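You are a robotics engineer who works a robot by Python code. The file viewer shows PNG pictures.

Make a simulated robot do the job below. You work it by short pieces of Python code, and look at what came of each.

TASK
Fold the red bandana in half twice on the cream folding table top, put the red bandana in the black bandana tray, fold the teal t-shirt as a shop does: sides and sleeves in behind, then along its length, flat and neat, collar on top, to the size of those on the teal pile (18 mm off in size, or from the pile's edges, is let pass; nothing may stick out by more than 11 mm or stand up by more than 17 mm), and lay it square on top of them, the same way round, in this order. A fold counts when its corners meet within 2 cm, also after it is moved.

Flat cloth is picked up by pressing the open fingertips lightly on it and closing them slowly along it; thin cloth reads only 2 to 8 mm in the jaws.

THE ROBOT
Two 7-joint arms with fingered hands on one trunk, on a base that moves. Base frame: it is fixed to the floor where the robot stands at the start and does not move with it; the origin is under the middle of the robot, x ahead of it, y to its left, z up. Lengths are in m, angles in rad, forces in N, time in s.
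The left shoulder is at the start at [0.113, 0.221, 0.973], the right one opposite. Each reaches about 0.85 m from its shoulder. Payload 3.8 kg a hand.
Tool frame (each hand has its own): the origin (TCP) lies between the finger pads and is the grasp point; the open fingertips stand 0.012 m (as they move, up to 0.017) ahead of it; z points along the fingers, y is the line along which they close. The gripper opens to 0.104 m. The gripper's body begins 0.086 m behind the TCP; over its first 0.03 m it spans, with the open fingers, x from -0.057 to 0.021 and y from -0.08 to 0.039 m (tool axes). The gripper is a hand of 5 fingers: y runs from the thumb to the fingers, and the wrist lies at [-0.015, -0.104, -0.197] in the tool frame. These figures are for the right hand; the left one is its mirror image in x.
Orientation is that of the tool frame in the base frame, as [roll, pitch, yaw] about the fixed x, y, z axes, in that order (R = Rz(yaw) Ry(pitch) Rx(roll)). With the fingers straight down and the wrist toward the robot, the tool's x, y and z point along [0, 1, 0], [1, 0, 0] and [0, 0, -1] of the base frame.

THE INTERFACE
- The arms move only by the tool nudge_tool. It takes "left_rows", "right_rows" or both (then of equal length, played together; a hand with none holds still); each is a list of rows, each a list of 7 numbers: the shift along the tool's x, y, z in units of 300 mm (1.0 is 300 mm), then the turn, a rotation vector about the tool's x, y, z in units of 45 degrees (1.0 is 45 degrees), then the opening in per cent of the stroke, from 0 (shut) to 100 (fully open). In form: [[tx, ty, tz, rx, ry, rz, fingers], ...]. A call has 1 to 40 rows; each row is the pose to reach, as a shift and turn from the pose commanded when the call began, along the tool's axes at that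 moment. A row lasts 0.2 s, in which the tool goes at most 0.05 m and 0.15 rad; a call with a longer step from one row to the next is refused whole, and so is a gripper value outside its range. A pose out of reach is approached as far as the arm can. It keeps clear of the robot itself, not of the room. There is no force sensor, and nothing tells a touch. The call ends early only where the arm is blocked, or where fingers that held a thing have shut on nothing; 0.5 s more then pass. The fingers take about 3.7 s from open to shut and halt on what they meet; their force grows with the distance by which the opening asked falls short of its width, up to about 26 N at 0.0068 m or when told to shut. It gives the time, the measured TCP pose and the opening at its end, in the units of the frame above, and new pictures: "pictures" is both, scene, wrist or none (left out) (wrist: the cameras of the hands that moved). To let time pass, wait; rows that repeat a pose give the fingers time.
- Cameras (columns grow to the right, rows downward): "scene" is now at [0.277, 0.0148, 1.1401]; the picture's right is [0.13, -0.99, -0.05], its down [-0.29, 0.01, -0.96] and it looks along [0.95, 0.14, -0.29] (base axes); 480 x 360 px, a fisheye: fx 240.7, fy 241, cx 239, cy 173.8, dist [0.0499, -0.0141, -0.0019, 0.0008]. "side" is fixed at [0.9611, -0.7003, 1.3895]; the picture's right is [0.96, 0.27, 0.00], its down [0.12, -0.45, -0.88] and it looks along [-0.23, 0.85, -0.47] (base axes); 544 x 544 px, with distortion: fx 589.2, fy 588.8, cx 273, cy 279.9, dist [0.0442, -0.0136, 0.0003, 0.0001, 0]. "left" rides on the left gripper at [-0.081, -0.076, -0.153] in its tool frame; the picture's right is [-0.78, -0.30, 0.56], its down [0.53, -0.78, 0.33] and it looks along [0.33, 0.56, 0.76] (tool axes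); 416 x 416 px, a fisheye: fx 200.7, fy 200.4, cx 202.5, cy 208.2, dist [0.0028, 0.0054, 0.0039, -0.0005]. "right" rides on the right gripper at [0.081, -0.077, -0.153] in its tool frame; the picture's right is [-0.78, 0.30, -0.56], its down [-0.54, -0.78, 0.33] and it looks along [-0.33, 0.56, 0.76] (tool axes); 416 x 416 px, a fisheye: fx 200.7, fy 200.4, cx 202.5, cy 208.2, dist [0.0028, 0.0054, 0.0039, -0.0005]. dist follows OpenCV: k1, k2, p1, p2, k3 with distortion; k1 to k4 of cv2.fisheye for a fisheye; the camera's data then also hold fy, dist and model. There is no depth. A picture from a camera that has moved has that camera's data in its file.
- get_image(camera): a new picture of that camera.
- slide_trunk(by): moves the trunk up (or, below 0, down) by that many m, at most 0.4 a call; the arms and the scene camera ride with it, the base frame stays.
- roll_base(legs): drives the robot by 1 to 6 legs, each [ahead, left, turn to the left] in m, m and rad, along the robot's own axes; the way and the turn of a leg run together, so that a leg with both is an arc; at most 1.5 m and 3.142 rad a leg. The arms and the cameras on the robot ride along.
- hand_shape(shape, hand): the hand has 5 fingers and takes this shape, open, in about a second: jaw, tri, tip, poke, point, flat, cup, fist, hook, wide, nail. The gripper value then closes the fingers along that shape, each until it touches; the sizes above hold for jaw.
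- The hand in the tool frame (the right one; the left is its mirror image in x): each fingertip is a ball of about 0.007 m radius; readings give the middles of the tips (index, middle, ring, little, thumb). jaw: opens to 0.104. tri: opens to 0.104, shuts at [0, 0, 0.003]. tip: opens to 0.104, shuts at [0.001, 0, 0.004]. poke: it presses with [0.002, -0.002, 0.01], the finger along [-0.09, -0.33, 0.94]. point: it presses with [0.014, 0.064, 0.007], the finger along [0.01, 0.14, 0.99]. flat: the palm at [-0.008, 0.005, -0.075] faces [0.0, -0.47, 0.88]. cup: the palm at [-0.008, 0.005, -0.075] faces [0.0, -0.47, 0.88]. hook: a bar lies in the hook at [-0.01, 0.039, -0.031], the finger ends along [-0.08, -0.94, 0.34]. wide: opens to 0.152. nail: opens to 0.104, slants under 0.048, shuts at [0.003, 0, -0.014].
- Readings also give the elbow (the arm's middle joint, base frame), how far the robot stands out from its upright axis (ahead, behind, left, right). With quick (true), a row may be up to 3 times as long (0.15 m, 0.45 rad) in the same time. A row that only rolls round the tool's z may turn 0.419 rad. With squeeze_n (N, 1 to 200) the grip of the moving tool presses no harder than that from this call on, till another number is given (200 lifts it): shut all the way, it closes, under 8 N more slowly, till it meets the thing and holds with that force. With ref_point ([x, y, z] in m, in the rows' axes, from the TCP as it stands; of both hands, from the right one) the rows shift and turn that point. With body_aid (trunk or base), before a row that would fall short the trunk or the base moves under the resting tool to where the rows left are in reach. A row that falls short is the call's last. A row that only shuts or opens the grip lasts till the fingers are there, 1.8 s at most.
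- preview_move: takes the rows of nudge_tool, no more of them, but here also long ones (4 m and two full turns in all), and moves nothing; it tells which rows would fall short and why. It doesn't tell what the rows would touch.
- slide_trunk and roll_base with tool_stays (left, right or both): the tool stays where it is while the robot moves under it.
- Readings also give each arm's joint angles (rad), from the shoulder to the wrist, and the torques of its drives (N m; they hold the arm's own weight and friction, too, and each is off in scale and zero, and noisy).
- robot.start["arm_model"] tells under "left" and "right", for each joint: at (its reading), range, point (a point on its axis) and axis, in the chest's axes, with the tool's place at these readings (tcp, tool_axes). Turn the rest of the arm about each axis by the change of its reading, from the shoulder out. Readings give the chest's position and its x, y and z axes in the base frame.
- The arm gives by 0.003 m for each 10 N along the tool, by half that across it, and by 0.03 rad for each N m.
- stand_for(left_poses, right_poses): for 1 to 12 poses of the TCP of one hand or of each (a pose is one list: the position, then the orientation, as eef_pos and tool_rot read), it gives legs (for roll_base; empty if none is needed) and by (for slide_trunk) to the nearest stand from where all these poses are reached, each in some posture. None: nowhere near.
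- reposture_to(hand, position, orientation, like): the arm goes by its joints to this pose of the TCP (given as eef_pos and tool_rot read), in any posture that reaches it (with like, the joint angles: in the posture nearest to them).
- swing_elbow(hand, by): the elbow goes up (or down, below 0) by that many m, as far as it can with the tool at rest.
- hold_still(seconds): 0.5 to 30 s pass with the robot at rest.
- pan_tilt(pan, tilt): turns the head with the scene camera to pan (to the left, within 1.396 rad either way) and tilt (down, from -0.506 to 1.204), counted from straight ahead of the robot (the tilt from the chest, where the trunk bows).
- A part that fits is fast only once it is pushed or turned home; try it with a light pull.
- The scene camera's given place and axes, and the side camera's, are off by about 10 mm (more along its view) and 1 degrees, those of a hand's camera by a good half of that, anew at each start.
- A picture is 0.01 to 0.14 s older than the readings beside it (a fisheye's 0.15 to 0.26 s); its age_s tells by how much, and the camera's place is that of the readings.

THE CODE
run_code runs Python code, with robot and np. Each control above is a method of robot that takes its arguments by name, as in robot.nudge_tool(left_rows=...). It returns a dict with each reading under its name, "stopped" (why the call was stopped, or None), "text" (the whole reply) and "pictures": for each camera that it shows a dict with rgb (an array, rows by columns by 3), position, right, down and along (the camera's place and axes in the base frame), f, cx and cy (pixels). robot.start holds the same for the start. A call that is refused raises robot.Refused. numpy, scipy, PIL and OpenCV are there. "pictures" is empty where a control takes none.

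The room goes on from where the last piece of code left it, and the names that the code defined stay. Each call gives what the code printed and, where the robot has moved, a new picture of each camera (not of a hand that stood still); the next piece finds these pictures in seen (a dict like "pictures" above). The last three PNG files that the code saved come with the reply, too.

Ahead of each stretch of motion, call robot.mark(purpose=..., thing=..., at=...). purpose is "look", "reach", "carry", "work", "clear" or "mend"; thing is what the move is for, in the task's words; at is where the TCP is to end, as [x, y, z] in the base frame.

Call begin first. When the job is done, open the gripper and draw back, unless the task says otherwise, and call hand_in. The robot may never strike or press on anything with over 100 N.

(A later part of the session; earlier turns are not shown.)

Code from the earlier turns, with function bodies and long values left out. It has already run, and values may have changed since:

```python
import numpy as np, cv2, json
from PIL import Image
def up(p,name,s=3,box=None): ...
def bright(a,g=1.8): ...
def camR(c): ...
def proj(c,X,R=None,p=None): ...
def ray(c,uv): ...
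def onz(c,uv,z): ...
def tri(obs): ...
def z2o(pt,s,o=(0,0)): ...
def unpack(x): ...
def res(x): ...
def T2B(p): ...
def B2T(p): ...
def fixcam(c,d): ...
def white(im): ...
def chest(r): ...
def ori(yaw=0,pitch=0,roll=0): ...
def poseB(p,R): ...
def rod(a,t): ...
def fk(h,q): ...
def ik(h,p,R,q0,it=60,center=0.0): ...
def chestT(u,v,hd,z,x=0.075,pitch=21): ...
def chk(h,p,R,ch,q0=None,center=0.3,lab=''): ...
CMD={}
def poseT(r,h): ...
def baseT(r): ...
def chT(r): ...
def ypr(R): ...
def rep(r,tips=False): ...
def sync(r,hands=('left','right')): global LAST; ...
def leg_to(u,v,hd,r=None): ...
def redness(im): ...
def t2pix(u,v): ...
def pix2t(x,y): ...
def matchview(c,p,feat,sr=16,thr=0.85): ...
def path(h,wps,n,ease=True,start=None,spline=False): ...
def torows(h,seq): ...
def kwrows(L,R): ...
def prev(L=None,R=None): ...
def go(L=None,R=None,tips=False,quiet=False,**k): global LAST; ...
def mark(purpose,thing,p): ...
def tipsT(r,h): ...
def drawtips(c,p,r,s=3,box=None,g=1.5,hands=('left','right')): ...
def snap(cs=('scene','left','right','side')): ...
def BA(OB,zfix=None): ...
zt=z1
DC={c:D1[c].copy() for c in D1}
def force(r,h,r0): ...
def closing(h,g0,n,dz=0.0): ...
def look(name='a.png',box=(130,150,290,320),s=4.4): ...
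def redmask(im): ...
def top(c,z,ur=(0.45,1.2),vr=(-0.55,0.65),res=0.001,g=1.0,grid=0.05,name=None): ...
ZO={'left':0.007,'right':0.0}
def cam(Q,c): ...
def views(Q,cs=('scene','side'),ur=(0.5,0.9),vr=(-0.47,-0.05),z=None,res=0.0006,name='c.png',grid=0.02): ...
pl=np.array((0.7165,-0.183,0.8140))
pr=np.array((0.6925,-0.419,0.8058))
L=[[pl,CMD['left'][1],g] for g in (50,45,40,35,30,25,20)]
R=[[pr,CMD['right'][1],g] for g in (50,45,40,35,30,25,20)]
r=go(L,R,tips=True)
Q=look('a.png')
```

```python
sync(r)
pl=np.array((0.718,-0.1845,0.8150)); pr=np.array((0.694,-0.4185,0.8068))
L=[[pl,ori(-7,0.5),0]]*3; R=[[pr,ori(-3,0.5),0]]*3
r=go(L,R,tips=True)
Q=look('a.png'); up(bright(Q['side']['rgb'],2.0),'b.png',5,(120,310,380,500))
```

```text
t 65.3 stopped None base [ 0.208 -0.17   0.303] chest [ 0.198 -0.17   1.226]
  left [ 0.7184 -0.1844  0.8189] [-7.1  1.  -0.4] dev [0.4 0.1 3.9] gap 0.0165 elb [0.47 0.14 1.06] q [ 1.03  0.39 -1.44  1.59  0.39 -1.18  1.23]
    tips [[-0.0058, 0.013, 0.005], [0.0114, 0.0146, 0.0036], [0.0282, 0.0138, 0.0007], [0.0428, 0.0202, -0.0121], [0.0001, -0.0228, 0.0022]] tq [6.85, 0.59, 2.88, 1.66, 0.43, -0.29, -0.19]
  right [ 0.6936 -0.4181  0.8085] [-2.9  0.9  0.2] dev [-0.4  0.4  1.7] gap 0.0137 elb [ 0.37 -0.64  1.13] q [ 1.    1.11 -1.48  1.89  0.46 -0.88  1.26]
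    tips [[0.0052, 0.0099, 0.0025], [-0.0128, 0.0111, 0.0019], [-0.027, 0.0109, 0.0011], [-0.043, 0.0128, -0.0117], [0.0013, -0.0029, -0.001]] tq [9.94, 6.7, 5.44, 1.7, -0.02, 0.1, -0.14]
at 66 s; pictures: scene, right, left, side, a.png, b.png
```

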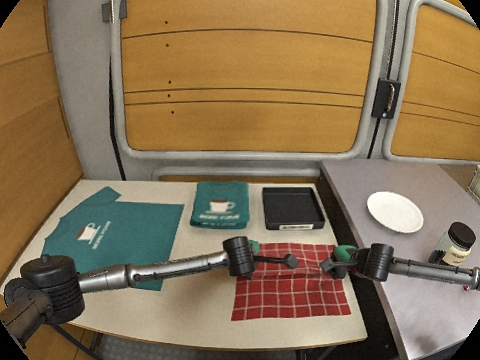

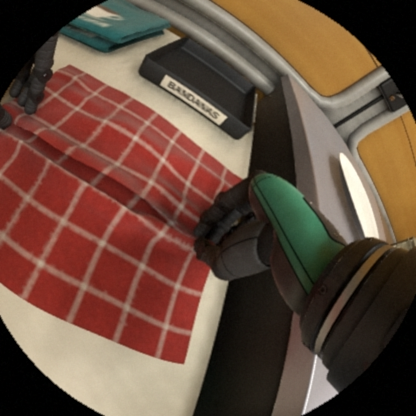

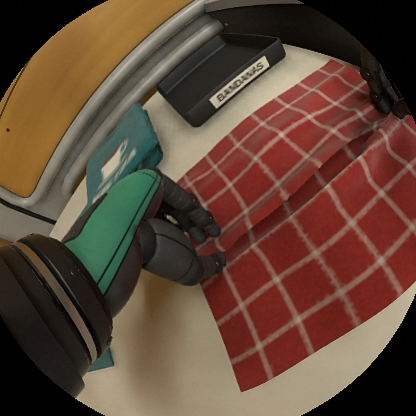

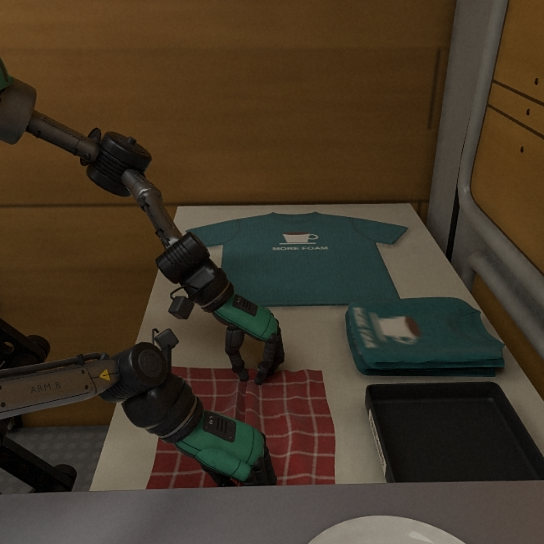

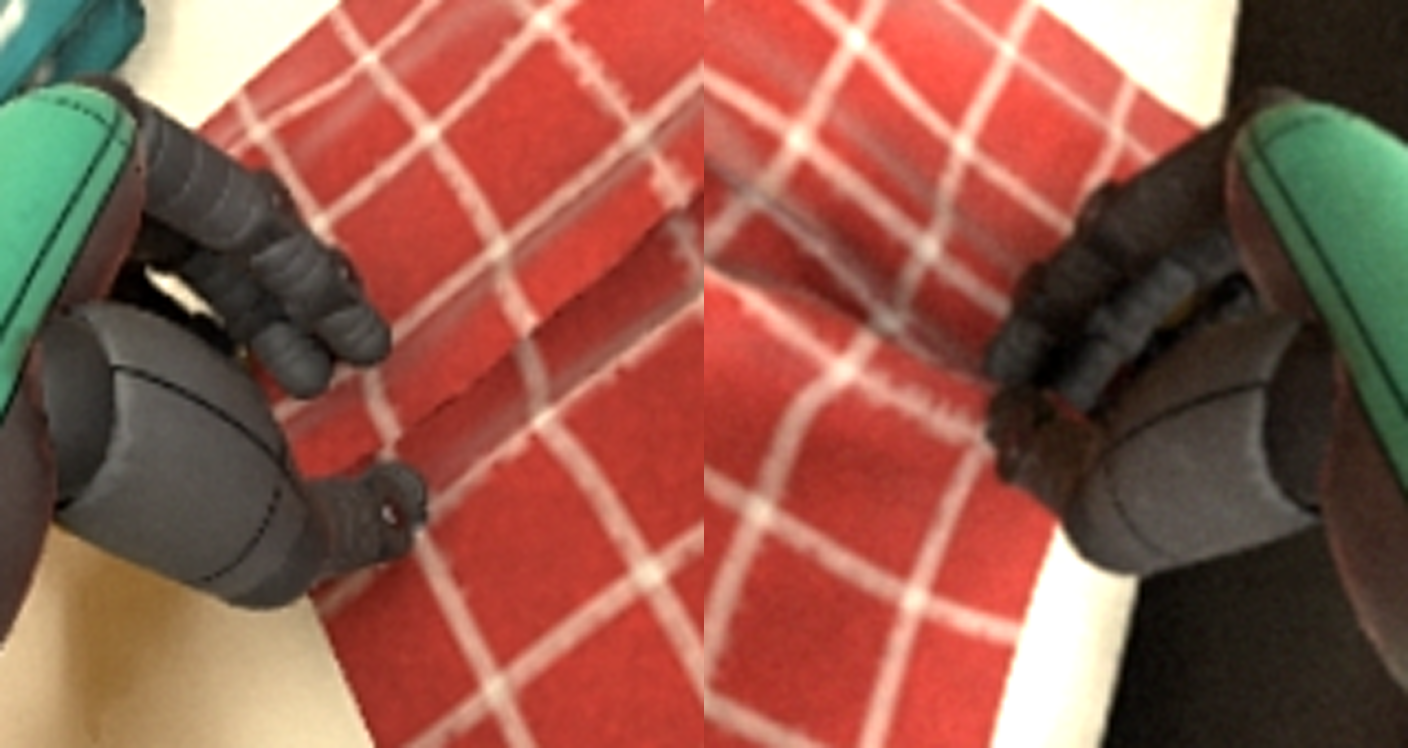

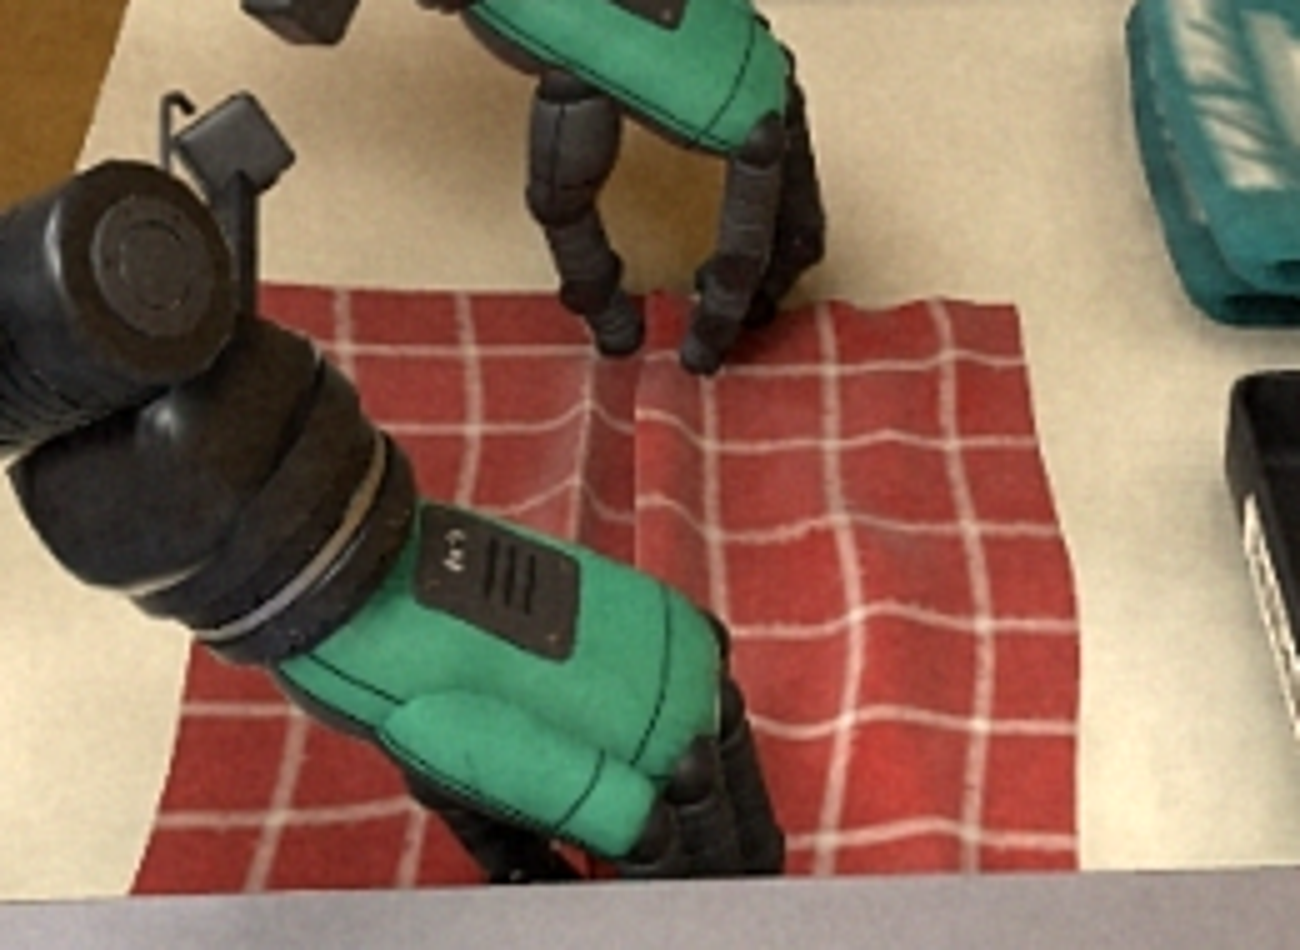

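```python
L=[[pl,ori(-7,0.5),0]]*7; R=[[pr,ori(-3,0.5),0]]*7
r=go(L,R,tips=True)
Q=look('a.png',box=(160,190,260,296),s=7); up(bright(Q['side']['rgb'],2.0),'b.png',5,(120,310,380,500))
```

```text
t 68.4 stopped None base [ 0.208 -0.17   0.303] chest [ 0.197 -0.17   1.226]
  left [ 0.7171 -0.1844  0.8189] [-7.2  0.7  0. ] dev [-0.9  0.1  3.9] gap 0.0 elb [0.47 0.14 1.07] q [ 1.03  0.39 -1.45  1.59  0.39 -1.18  1.22]
    tips [[-0.0043, -0.0009, 0.0023], [0.0101, 0.0, 0.0036], [0.0278, -0.0006, 0.001], [0.0425, 0.0019, -0.0133], [0.0001, -0.0075, 0.0034]] tq [7.49, 0.56, 3.51, 1.43, 0.02, -0.22, -0.08]
  right [ 0.6934 -0.418   0.81  ] [-2.9  0.9  0.2] dev [-0.6  0.5  3.2] gap 0.0058 elb [ 0.37 -0.64  1.13] q [ 1.    1.11 -1.48  1.89  0.46 -0.88  1.26]
    tips [[0.006, 0.0097, 0.0038], [-0.0109, 0.0092, 0.0037], [-0.0266, 0.0041, 0.001], [-0.0432, 0.0074, -0.0123], [0.0014, -0.0038, 0.0009]] tq [9.27, 6.14, 4.69, 1.25, -0.02, 0.09, -0.13]
at 68 s; pictures: scene, right, left, side, a.png, b.png
```

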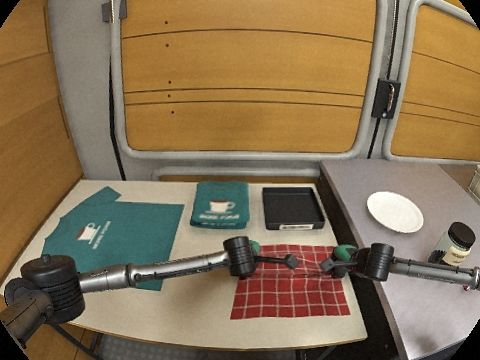

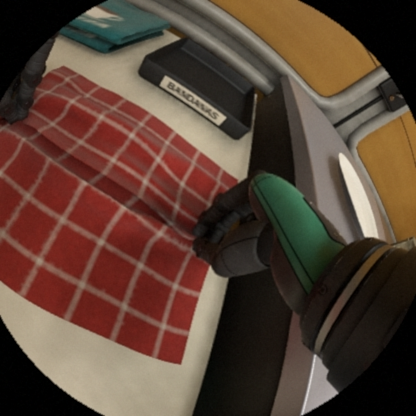

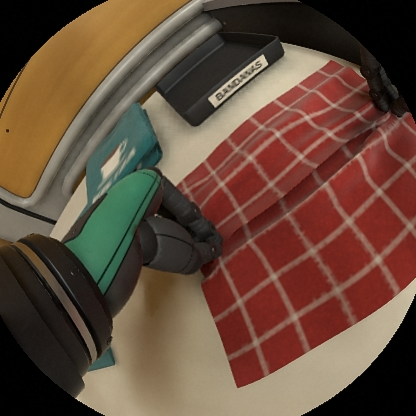

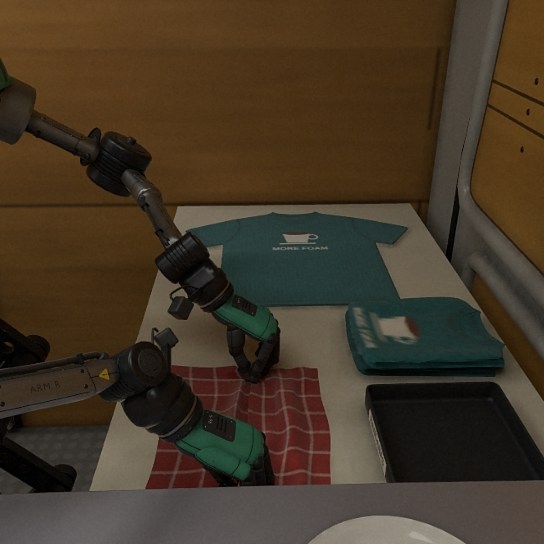

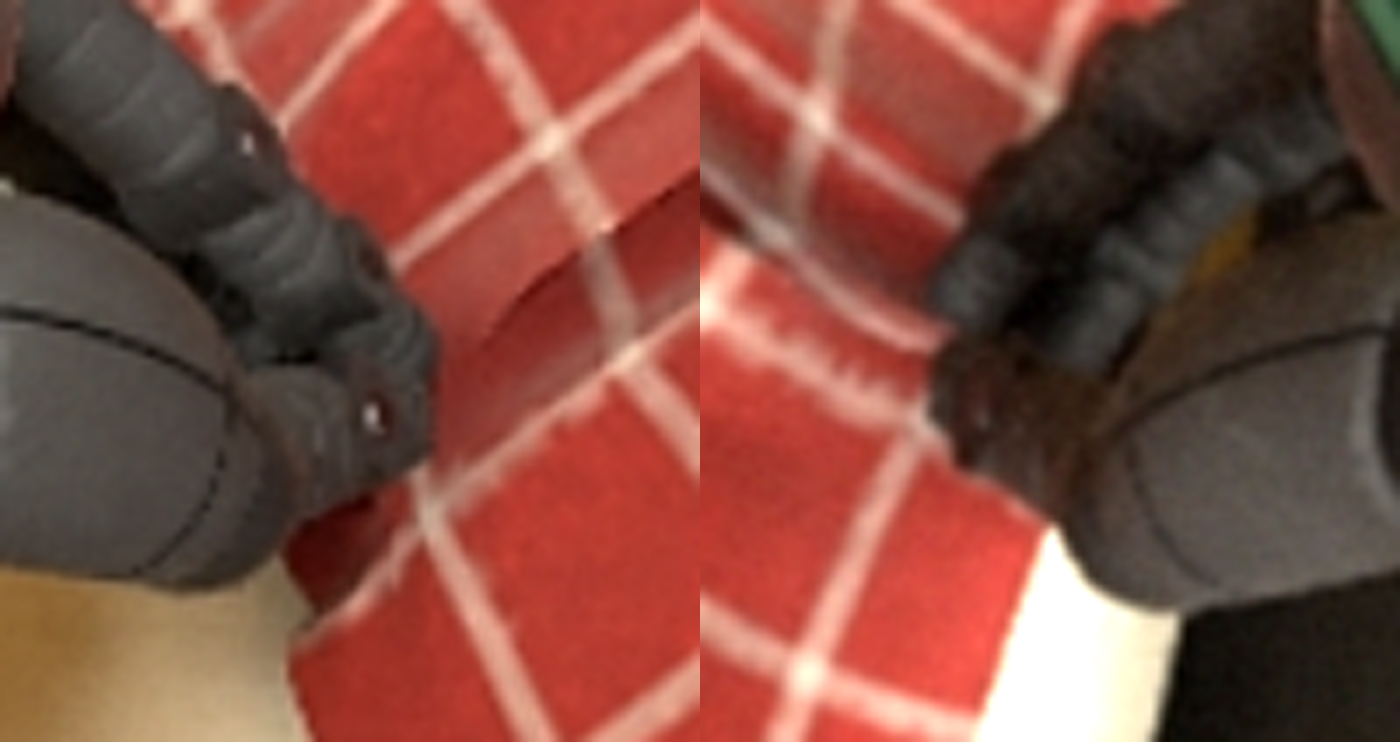

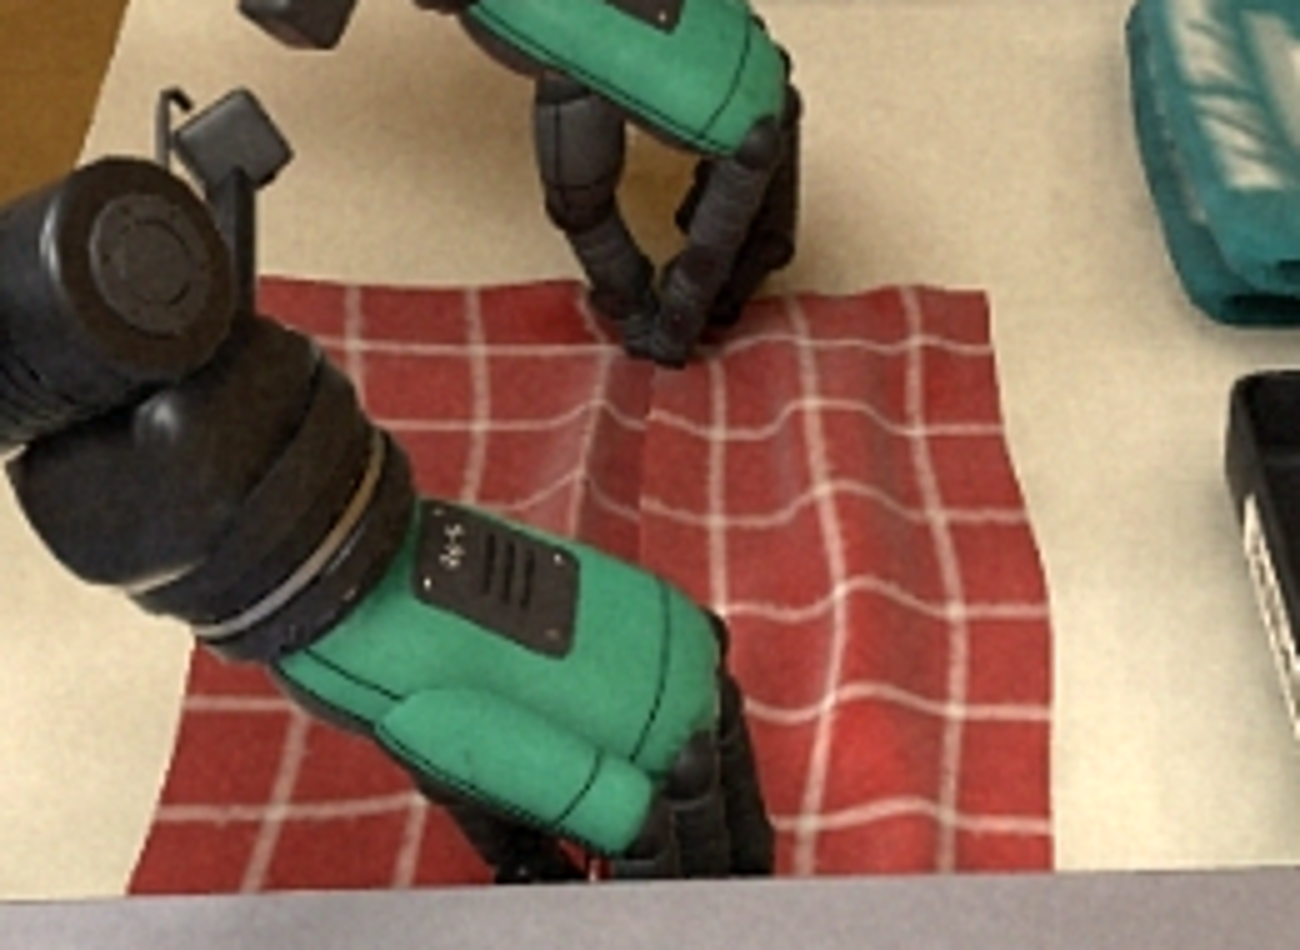

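```python
mark('work','red bandana',(0.695,-0.417,0.87))
L=path('left',[((0.717,-0.185,0.832),ori(-7,1),8),((0.716,-0.187,0.855),ori(-7,1),32)],8)
R=path('right',[((0.694,-0.418,0.825),),((0.695,-0.417,0.868),)],8)
r=go(L,R,tips=True)
Q=look('a.png'); up(bright(Q['side']['rgb'],2.0),'b.png',5,(120,310,380,500)); views(Q,('scene','left'))
```

```text
t 70.4 stopped None base [ 0.208 -0.17   0.303] chest [ 0.199 -0.17   1.226]
  left [ 0.7159 -0.1863  0.8533] [-7.1  0.9  0.1] dev [-0.1  0.7 -1.7] gap 0.0331 elb [0.47 0.14 1.07] q [ 1.06  0.41 -1.41  1.67  0.43 -1.26  1.2 ]
    tips [[-0.0064, 0.0234, 0.0039], [0.0116, 0.0226, 0.0044], [0.0278, 0.0236, -0.0003], [0.043, 0.026, -0.0121], [0.0001, -0.0251, 0.0028]] tq [10.75, -1.89, 6.42, 2.86, -0.67, 0.31, -0.02]
  right [ 0.6946 -0.4181  0.8668] [-3.1  0.6  0.1] dev [-0.4 -1.1 -1.2] gap 0.0051 elb [ 0.36 -0.65  1.15] q [ 1.08  1.18 -1.42  2.    0.6  -0.98  1.17]
    tips [[0.0058, 0.0113, 0.0039], [-0.0116, 0.0071, 0.0018], [-0.0266, 0.0041, 0.001], [-0.0428, 0.0062, -0.0126], [0.0014, -0.0016, -0.0004]] tq [12.49, 6.11, 8.65, 2.14, -0.3, 0.67, -0.11]
at 70 s; pictures: scene, right, left, side, a.png, b.png, c.png
```

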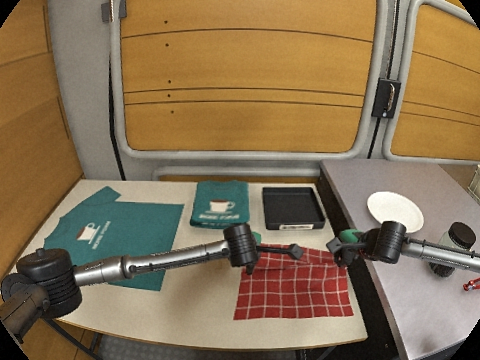

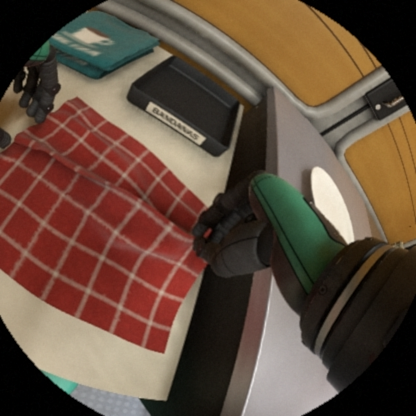

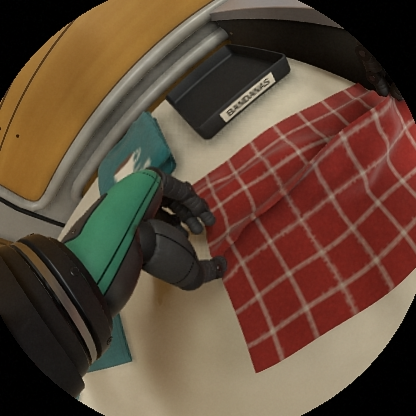

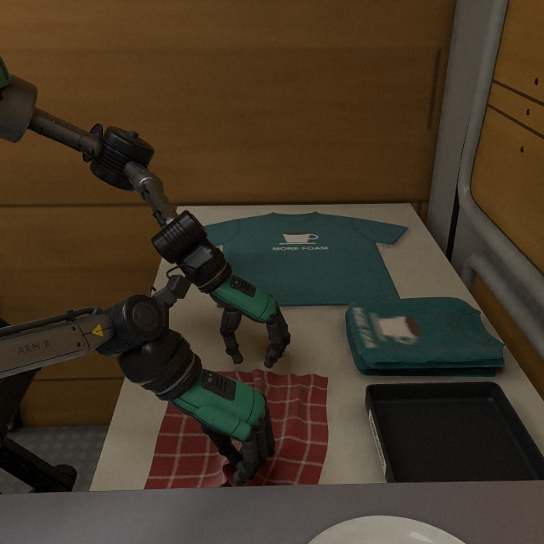

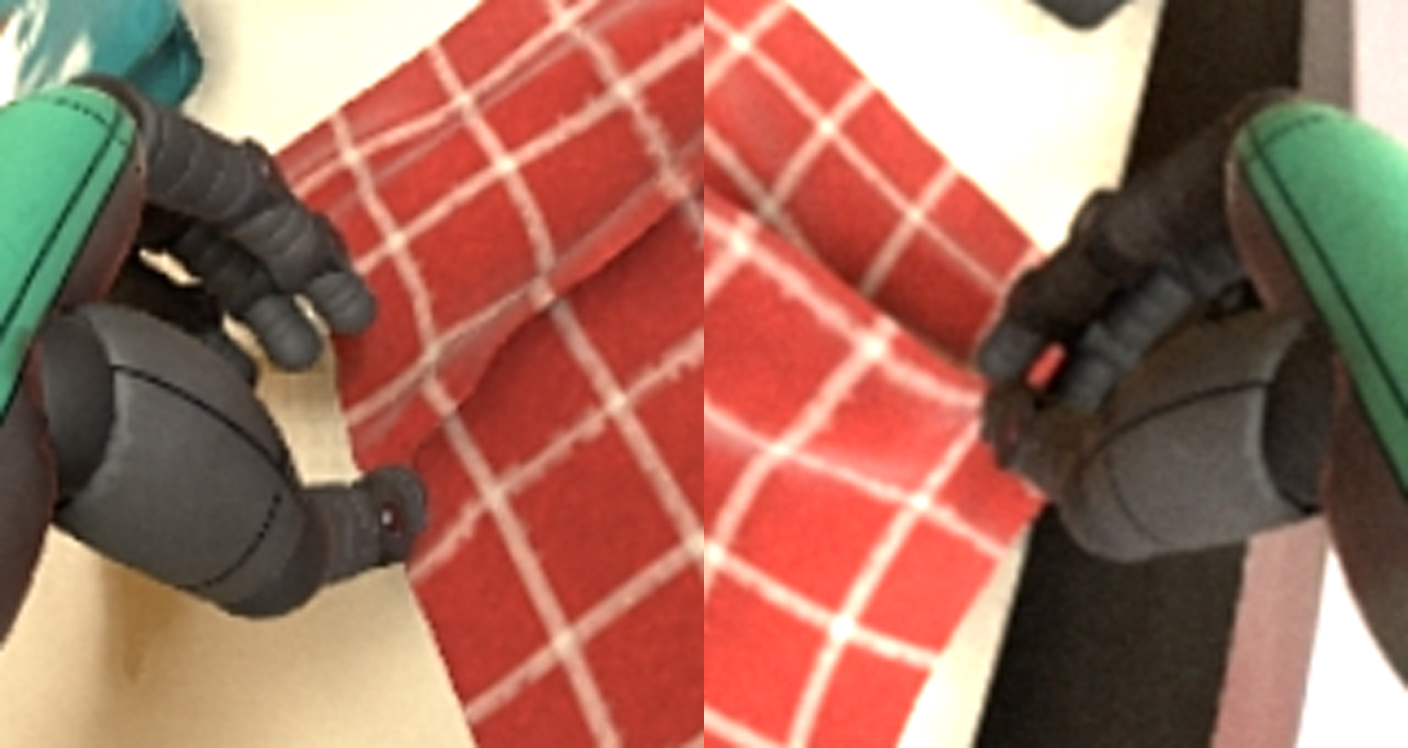

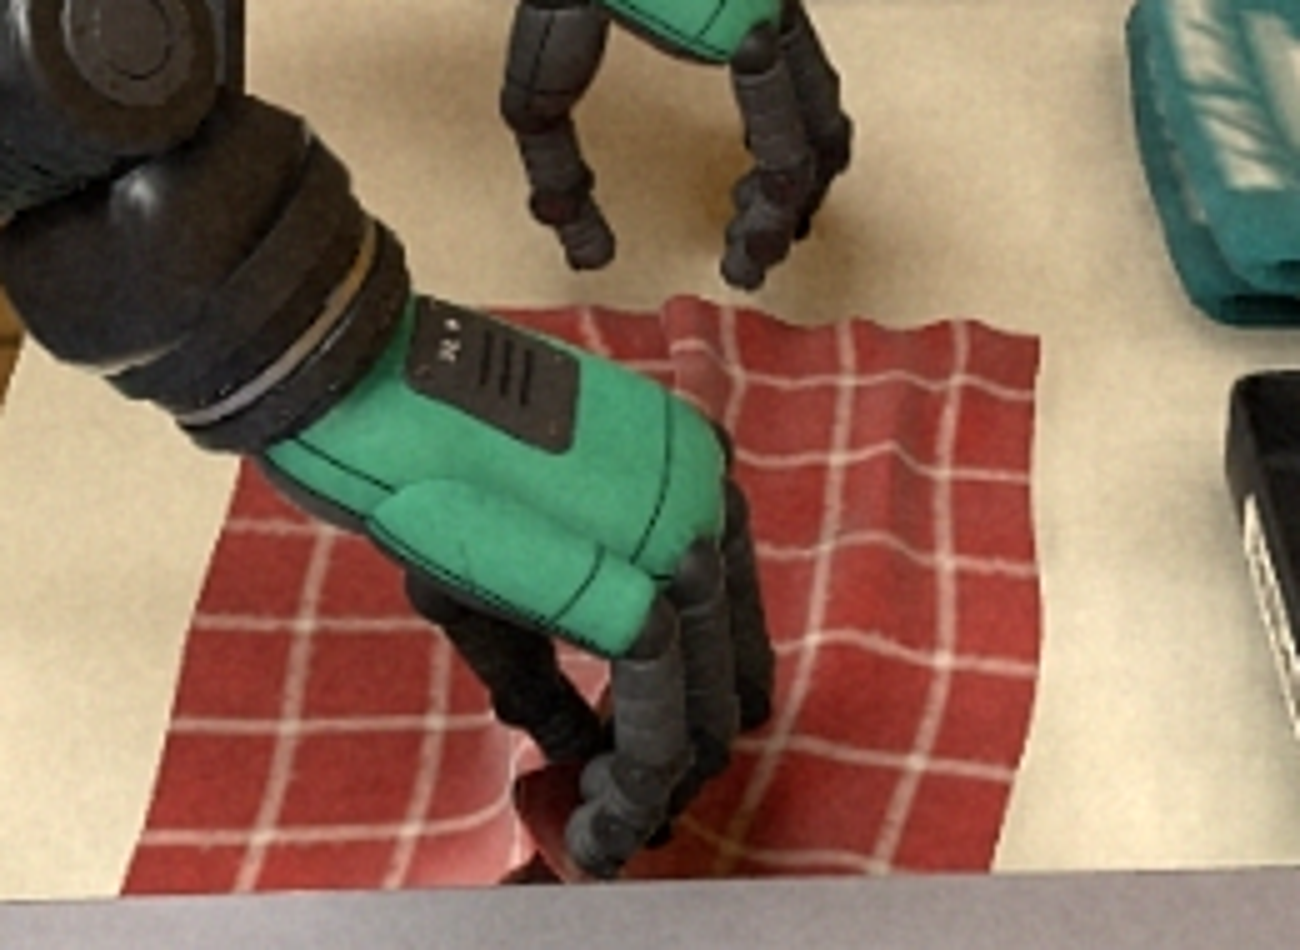

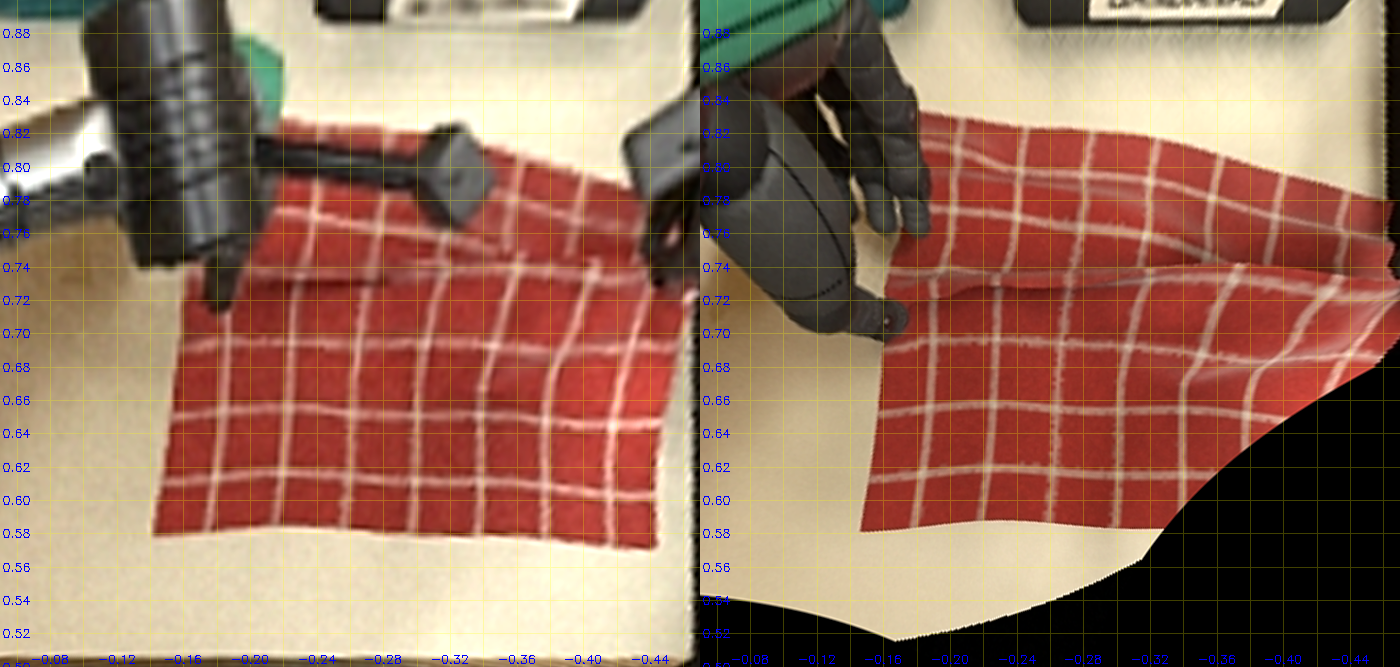

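```python
mark('reach','red bandana',(0.733,-0.195,0.82))
pl=np.array((0.732,-0.194,0.8195))
L=path('left',[((0.731,-0.194,0.84),ori(-7,2),30),(pl,ori(-7,2),30)],5)
r=go(L,None,tips=True)
Qa=snap(('left','side'))
r=go([[pl+np.array([0.002,0,0]),ori(-7,2),0]]*8,None,tips=True)
Q=snap()
box=(160,190,260,296)
Image.fromarray(np.hstack([cv2.resize(bright(q['left']['rgb'][box[1]:box[3],box[0]:box[2]],1.6),None,fx=7,fy=7,interpolation=cv2.INTER_CUBIC) for q in(Qa,Q)])).save('a.png')
Image.fromarray(np.hstack([cv2.resize(bright(q['side']['rgb'][335:405,220:300],2.2),None,fx=9,fy=9,interpolation=cv2.INTER_CUBIC) for q in(Qa,Q)])).save('b.png')
```

```text
t 71.9 stopped None base [ 0.208 -0.17   0.303] chest [ 0.199 -0.17   1.226]
  left [ 0.7316 -0.1932  0.8188] [-7.2  2.   0.2] dev [-0.4  0.8 -0.7] gap 0.0325 elb [0.48 0.12 1.06] q [ 1.04  0.35 -1.45  1.53  0.37 -1.16  1.22]
    tips [[-0.006, 0.0229, 0.004], [0.0116, 0.0226, 0.0044], [0.0281, 0.023, 0.0], [0.043, 0.026, -0.0121], [-0.0006, -0.0243, 0.0031]] tq [9.49, -1.92, 5.41, 2.33, -0.61, 0.21, 0.06]
  right [ 0.6943 -0.4178  0.8666] [-3.   0.5  0.2] dev [-0.7 -0.8 -1.4] gap 0.0051 elb [ 0.36 -0.65  1.15] q [ 1.08  1.18 -1.42  2.    0.6  -0.98  1.17]
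    tips [[0.0058, 0.0113, 0.0039], [-0.0116, 0.0071, 0.0018], [-0.0266, 0.0041, 0.001], [-0.0428, 0.0062, -0.0126], [0.0014, -0.0016, -0.0004]] tq [11.9, 5.68, 8.32, 2.08, -0.36, 0.68, -0.03]
t 74.0 stopped None base [ 0.208 -0.17   0.303] chest [ 0.199 -0.17   1.226]
  left [ 0.7336 -0.1938  0.8192] [-7.2  2.1  0.2] dev [-0.4  0.2 -0.3] gap 0.0 elb [0.48 0.12 1.06] q [ 1.04  0.35 -1.44  1.52  0.37 -1.16  1.22]
    tips [[-0.001, 0.0062, 0.0056], [0.011, 0.0021, 0.005], [0.0285, 0.0, 0.0007], [0.0437, 0.0012, -0.012], [-0.001, -0.0081, 0.0035]] tq [9.31, -1.02, 5.0, 1.98, -0.45, -0.01, -0.02]
  right [ 0.6942 -0.4177  0.8664] [-3.   0.5  0.2] dev [-0.8 -0.7 -1.6] gap 0.0051 elb [ 0.36 -0.65  1.15] q [ 1.08  1.17 -1.42  2.    0.6  -0.98  1.17]
    tips [[0.0058, 0.0113, 0.0039], [-0.0116, 0.0071, 0.0018], [-0.0266, 0.0041, 0.001], [-0.0428, 0.0062, -0.0126], [0.0022, -0.0024, 0.0004]] tq [12.39, 5.86, 8.66, 2.03, -0.38, 0.5, -0.07]
at 74 s; pictures: scene, left, side, a.png, b.png
```

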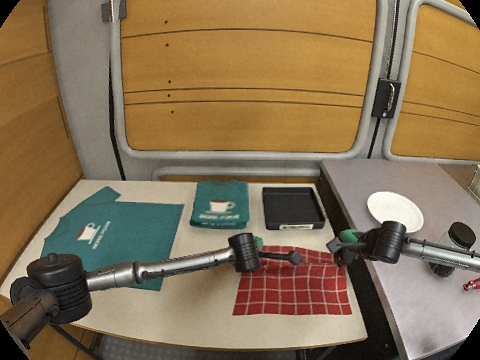

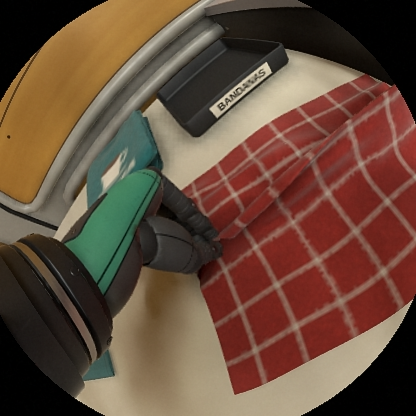

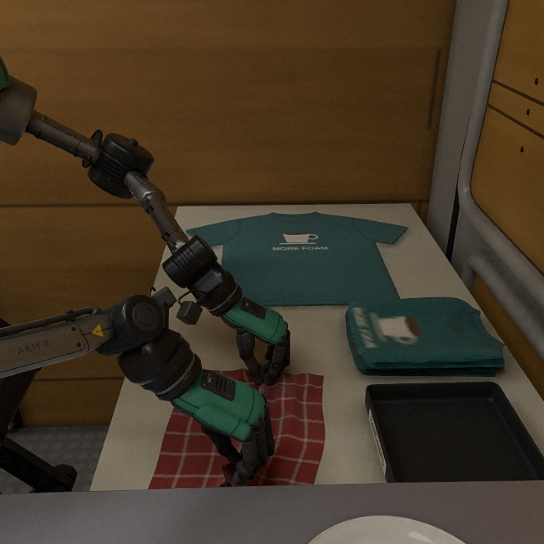

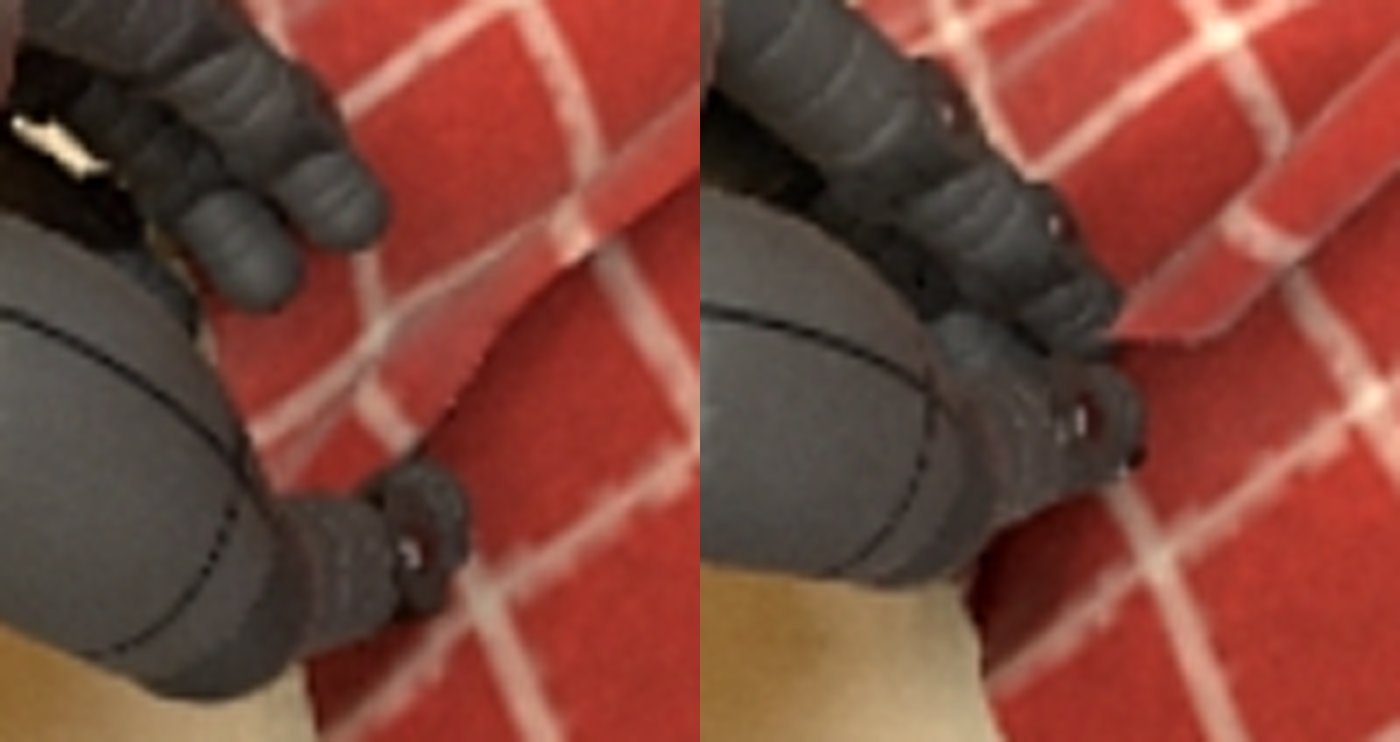

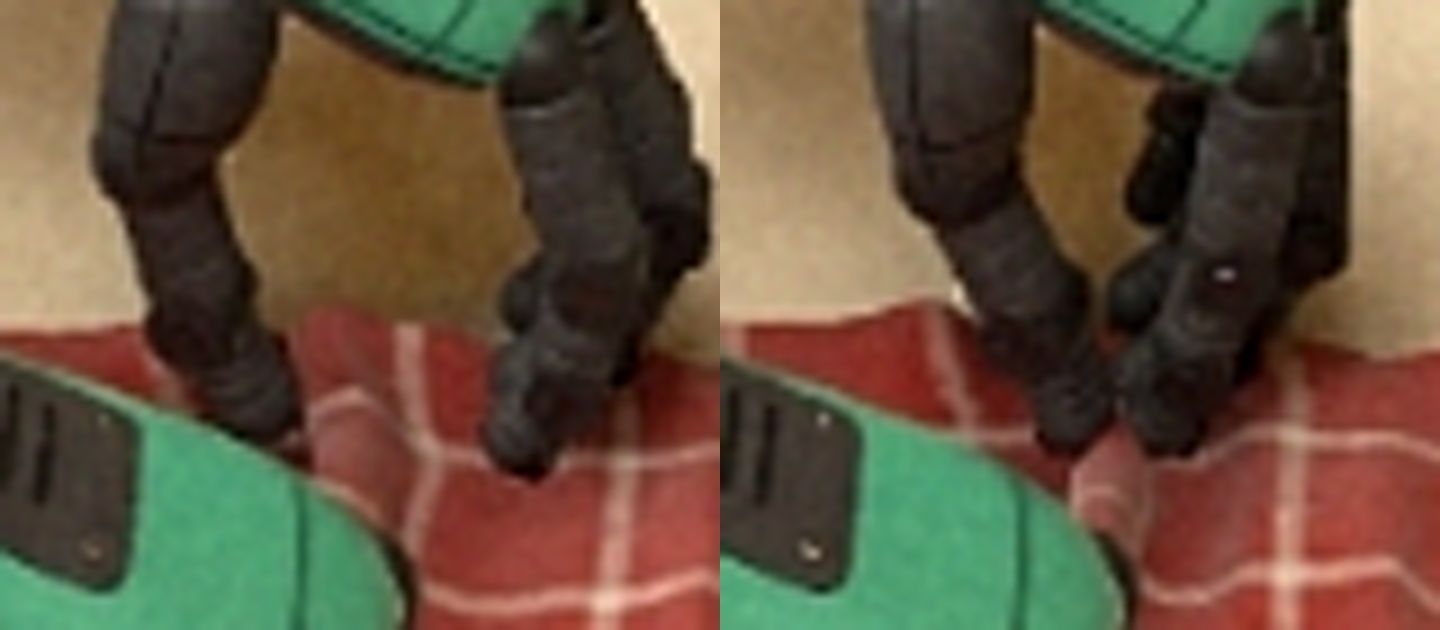

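```python
mark('work','red bandana',(0.72,-0.19,0.875))
L=path('left',[((0.733,-0.194,0.835),),((0.725,-0.190,0.874),)],7)
r=go(L,None,tips=True)
Q=look('a.png'); up(bright(Q['side']['rgb'],2.0),'b.png',5,(120,310,380,500))
```

```text
t 76.0 stopped None base [ 0.208 -0.17   0.303] chest [ 0.199 -0.17   1.226]
  left [ 0.7249 -0.1892  0.8723] [-7.2  2.1  0.2] dev [-0.1  0.8 -1.7] gap 0.0 elb [0.48 0.14 1.08] q [ 1.1   0.4  -1.4   1.67  0.44 -1.28  1.2 ]
    tips [[-0.0009, 0.0072, 0.0048], [0.011, 0.0021, 0.005], [0.0285, 0.0, 0.0007], [0.0437, 0.0012, -0.012], [-0.001, -0.0081, 0.0035]] tq [11.11, -0.9, 6.64, 2.73, -0.58, 0.18, -0.03]
  right [ 0.6945 -0.4179  0.8664] [-3.   0.5  0.2] dev [-0.5 -0.9 -1.6] gap 0.0051 elb [ 0.36 -0.65  1.15] q [ 1.08  1.17 -1.42  2.    0.6  -0.98  1.18]
    tips [[0.0058, 0.0113, 0.0039], [-0.0116, 0.0071, 0.0018], [-0.0266, 0.0041, 0.001], [-0.0428, 0.0062, -0.0126], [0.0015, -0.002, -0.0003]] tq [12.0, 5.46, 8.89, 2.45, -0.38, 0.59, 0.0]
at 76 s; pictures: scene, left, side, a.png, b.png
```

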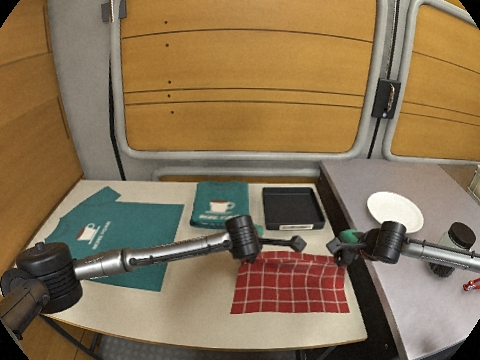

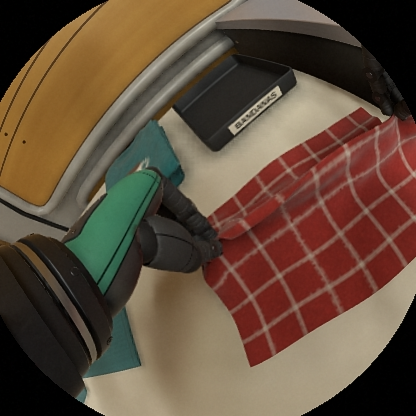

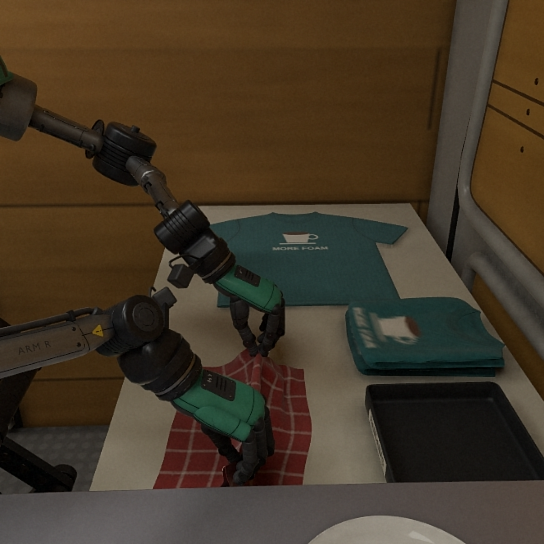

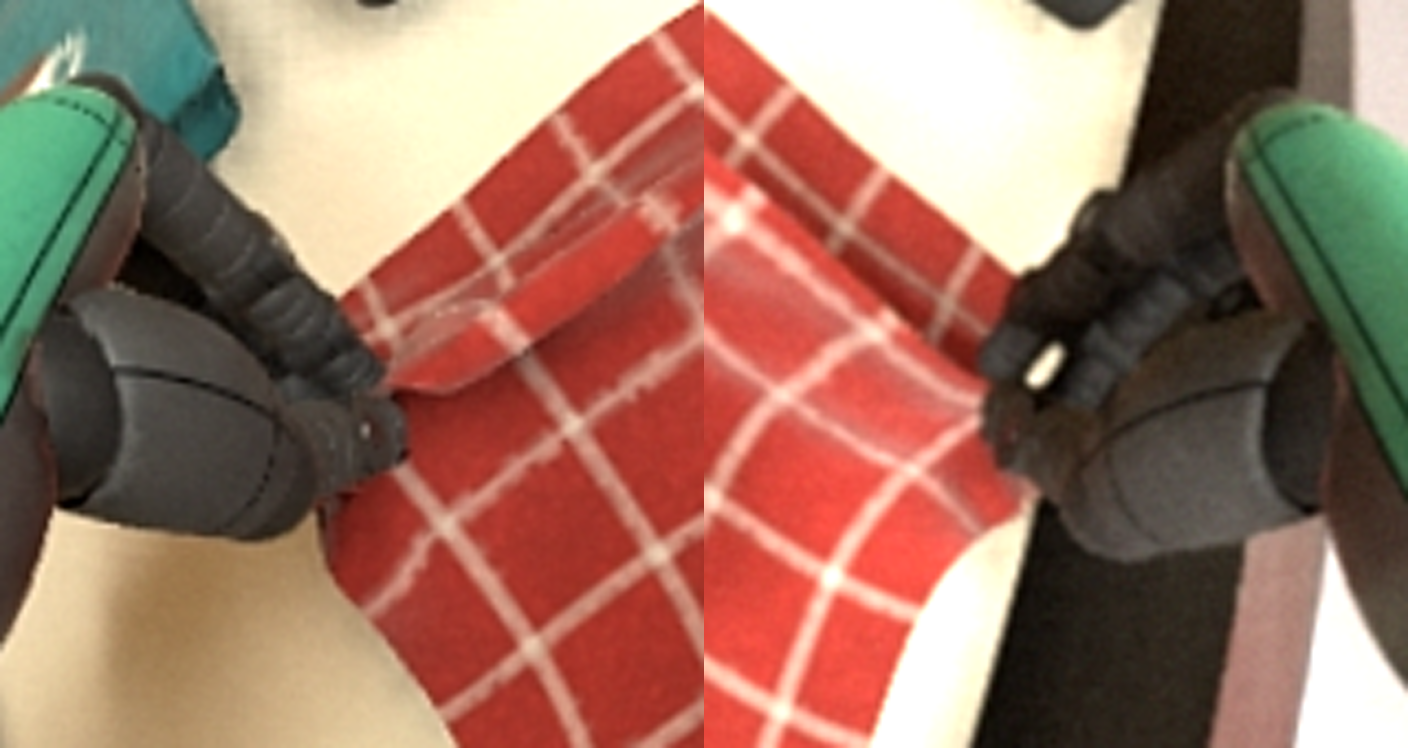

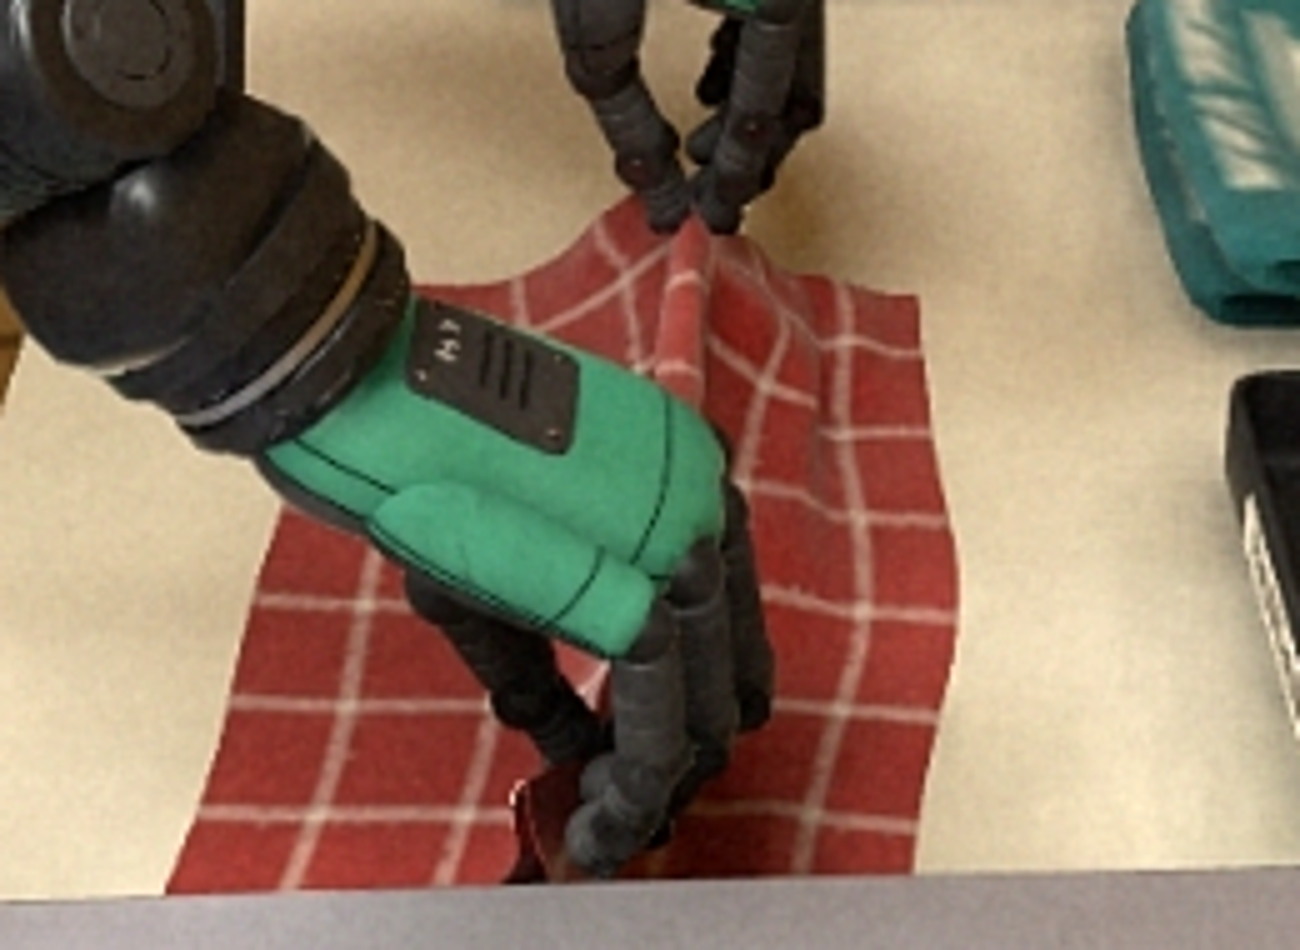

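```python
mark('work','red bandana',(0.60,-0.35,0.815))
L=path('left',[((0.735,-0.165,0.94),ori(-5,4)),((0.76,-0.125,0.997),ori(-3,6))],12)
R=path('right',[((0.72,-0.396,0.933),ori(0,4)),((0.76,-0.358,0.990),ori(3,6))],12)
r=go(L,R,tips=True)
Q=snap(); up(bright(Q['side']['rgb'],2.2),'b.png',5,(140,250,380,480))
Image.fromarray(np.hstack([cv2.resize(bright(Q[c]['rgb'][b[1]:b[3],b[0]:b[2]],1.7),None,fx=3.2,fy=3.2,interpolation=cv2.INTER_CUBIC) for c,b in(('left',(170,80,416,360)),('right',(0,80,246,360)))])).save('a.png')
```

```text
t 79.0 stopped None base [ 0.208 -0.17   0.303] chest [ 0.2   -0.17   1.225]
  left [ 0.7596 -0.1246  0.9954] [-3.1  6.1  0.1] dev [-0.4  0.4 -1.6] gap 0.0 elb [0.48 0.18 1.13] q [ 1.24  0.56 -1.24  1.82  0.6  -1.41  1.11]
    tips [[-0.0009, 0.0072, 0.0048], [0.011, 0.0021, 0.005], [0.0285, 0.0, 0.0007], [0.0437, 0.0012, -0.012], [-0.001, -0.0081, 0.0035]] tq [10.99, 0.18, 7.2, 1.9, -0.7, 0.37, -0.07]
  right [ 0.7597 -0.3585  0.9879] [ 3.   5.8 -0.2] dev [-0.3 -0.5 -2.1] gap 0.0051 elb [ 0.41 -0.62  1.17] q [ 1.3   1.   -1.32  1.94  0.78 -1.14  0.99]
    tips [[0.0058, 0.0113, 0.0039], [-0.0116, 0.0071, 0.0018], [-0.0266, 0.0041, 0.001], [-0.0428, 0.0062, -0.0126], [0.0018, -0.0012, 0.0006]] tq [14.09, 3.75, 9.39, 1.69, -0.5, 0.87, 0.01]
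at 79 s; pictures: scene, right, left, side, b.png, a.png
```

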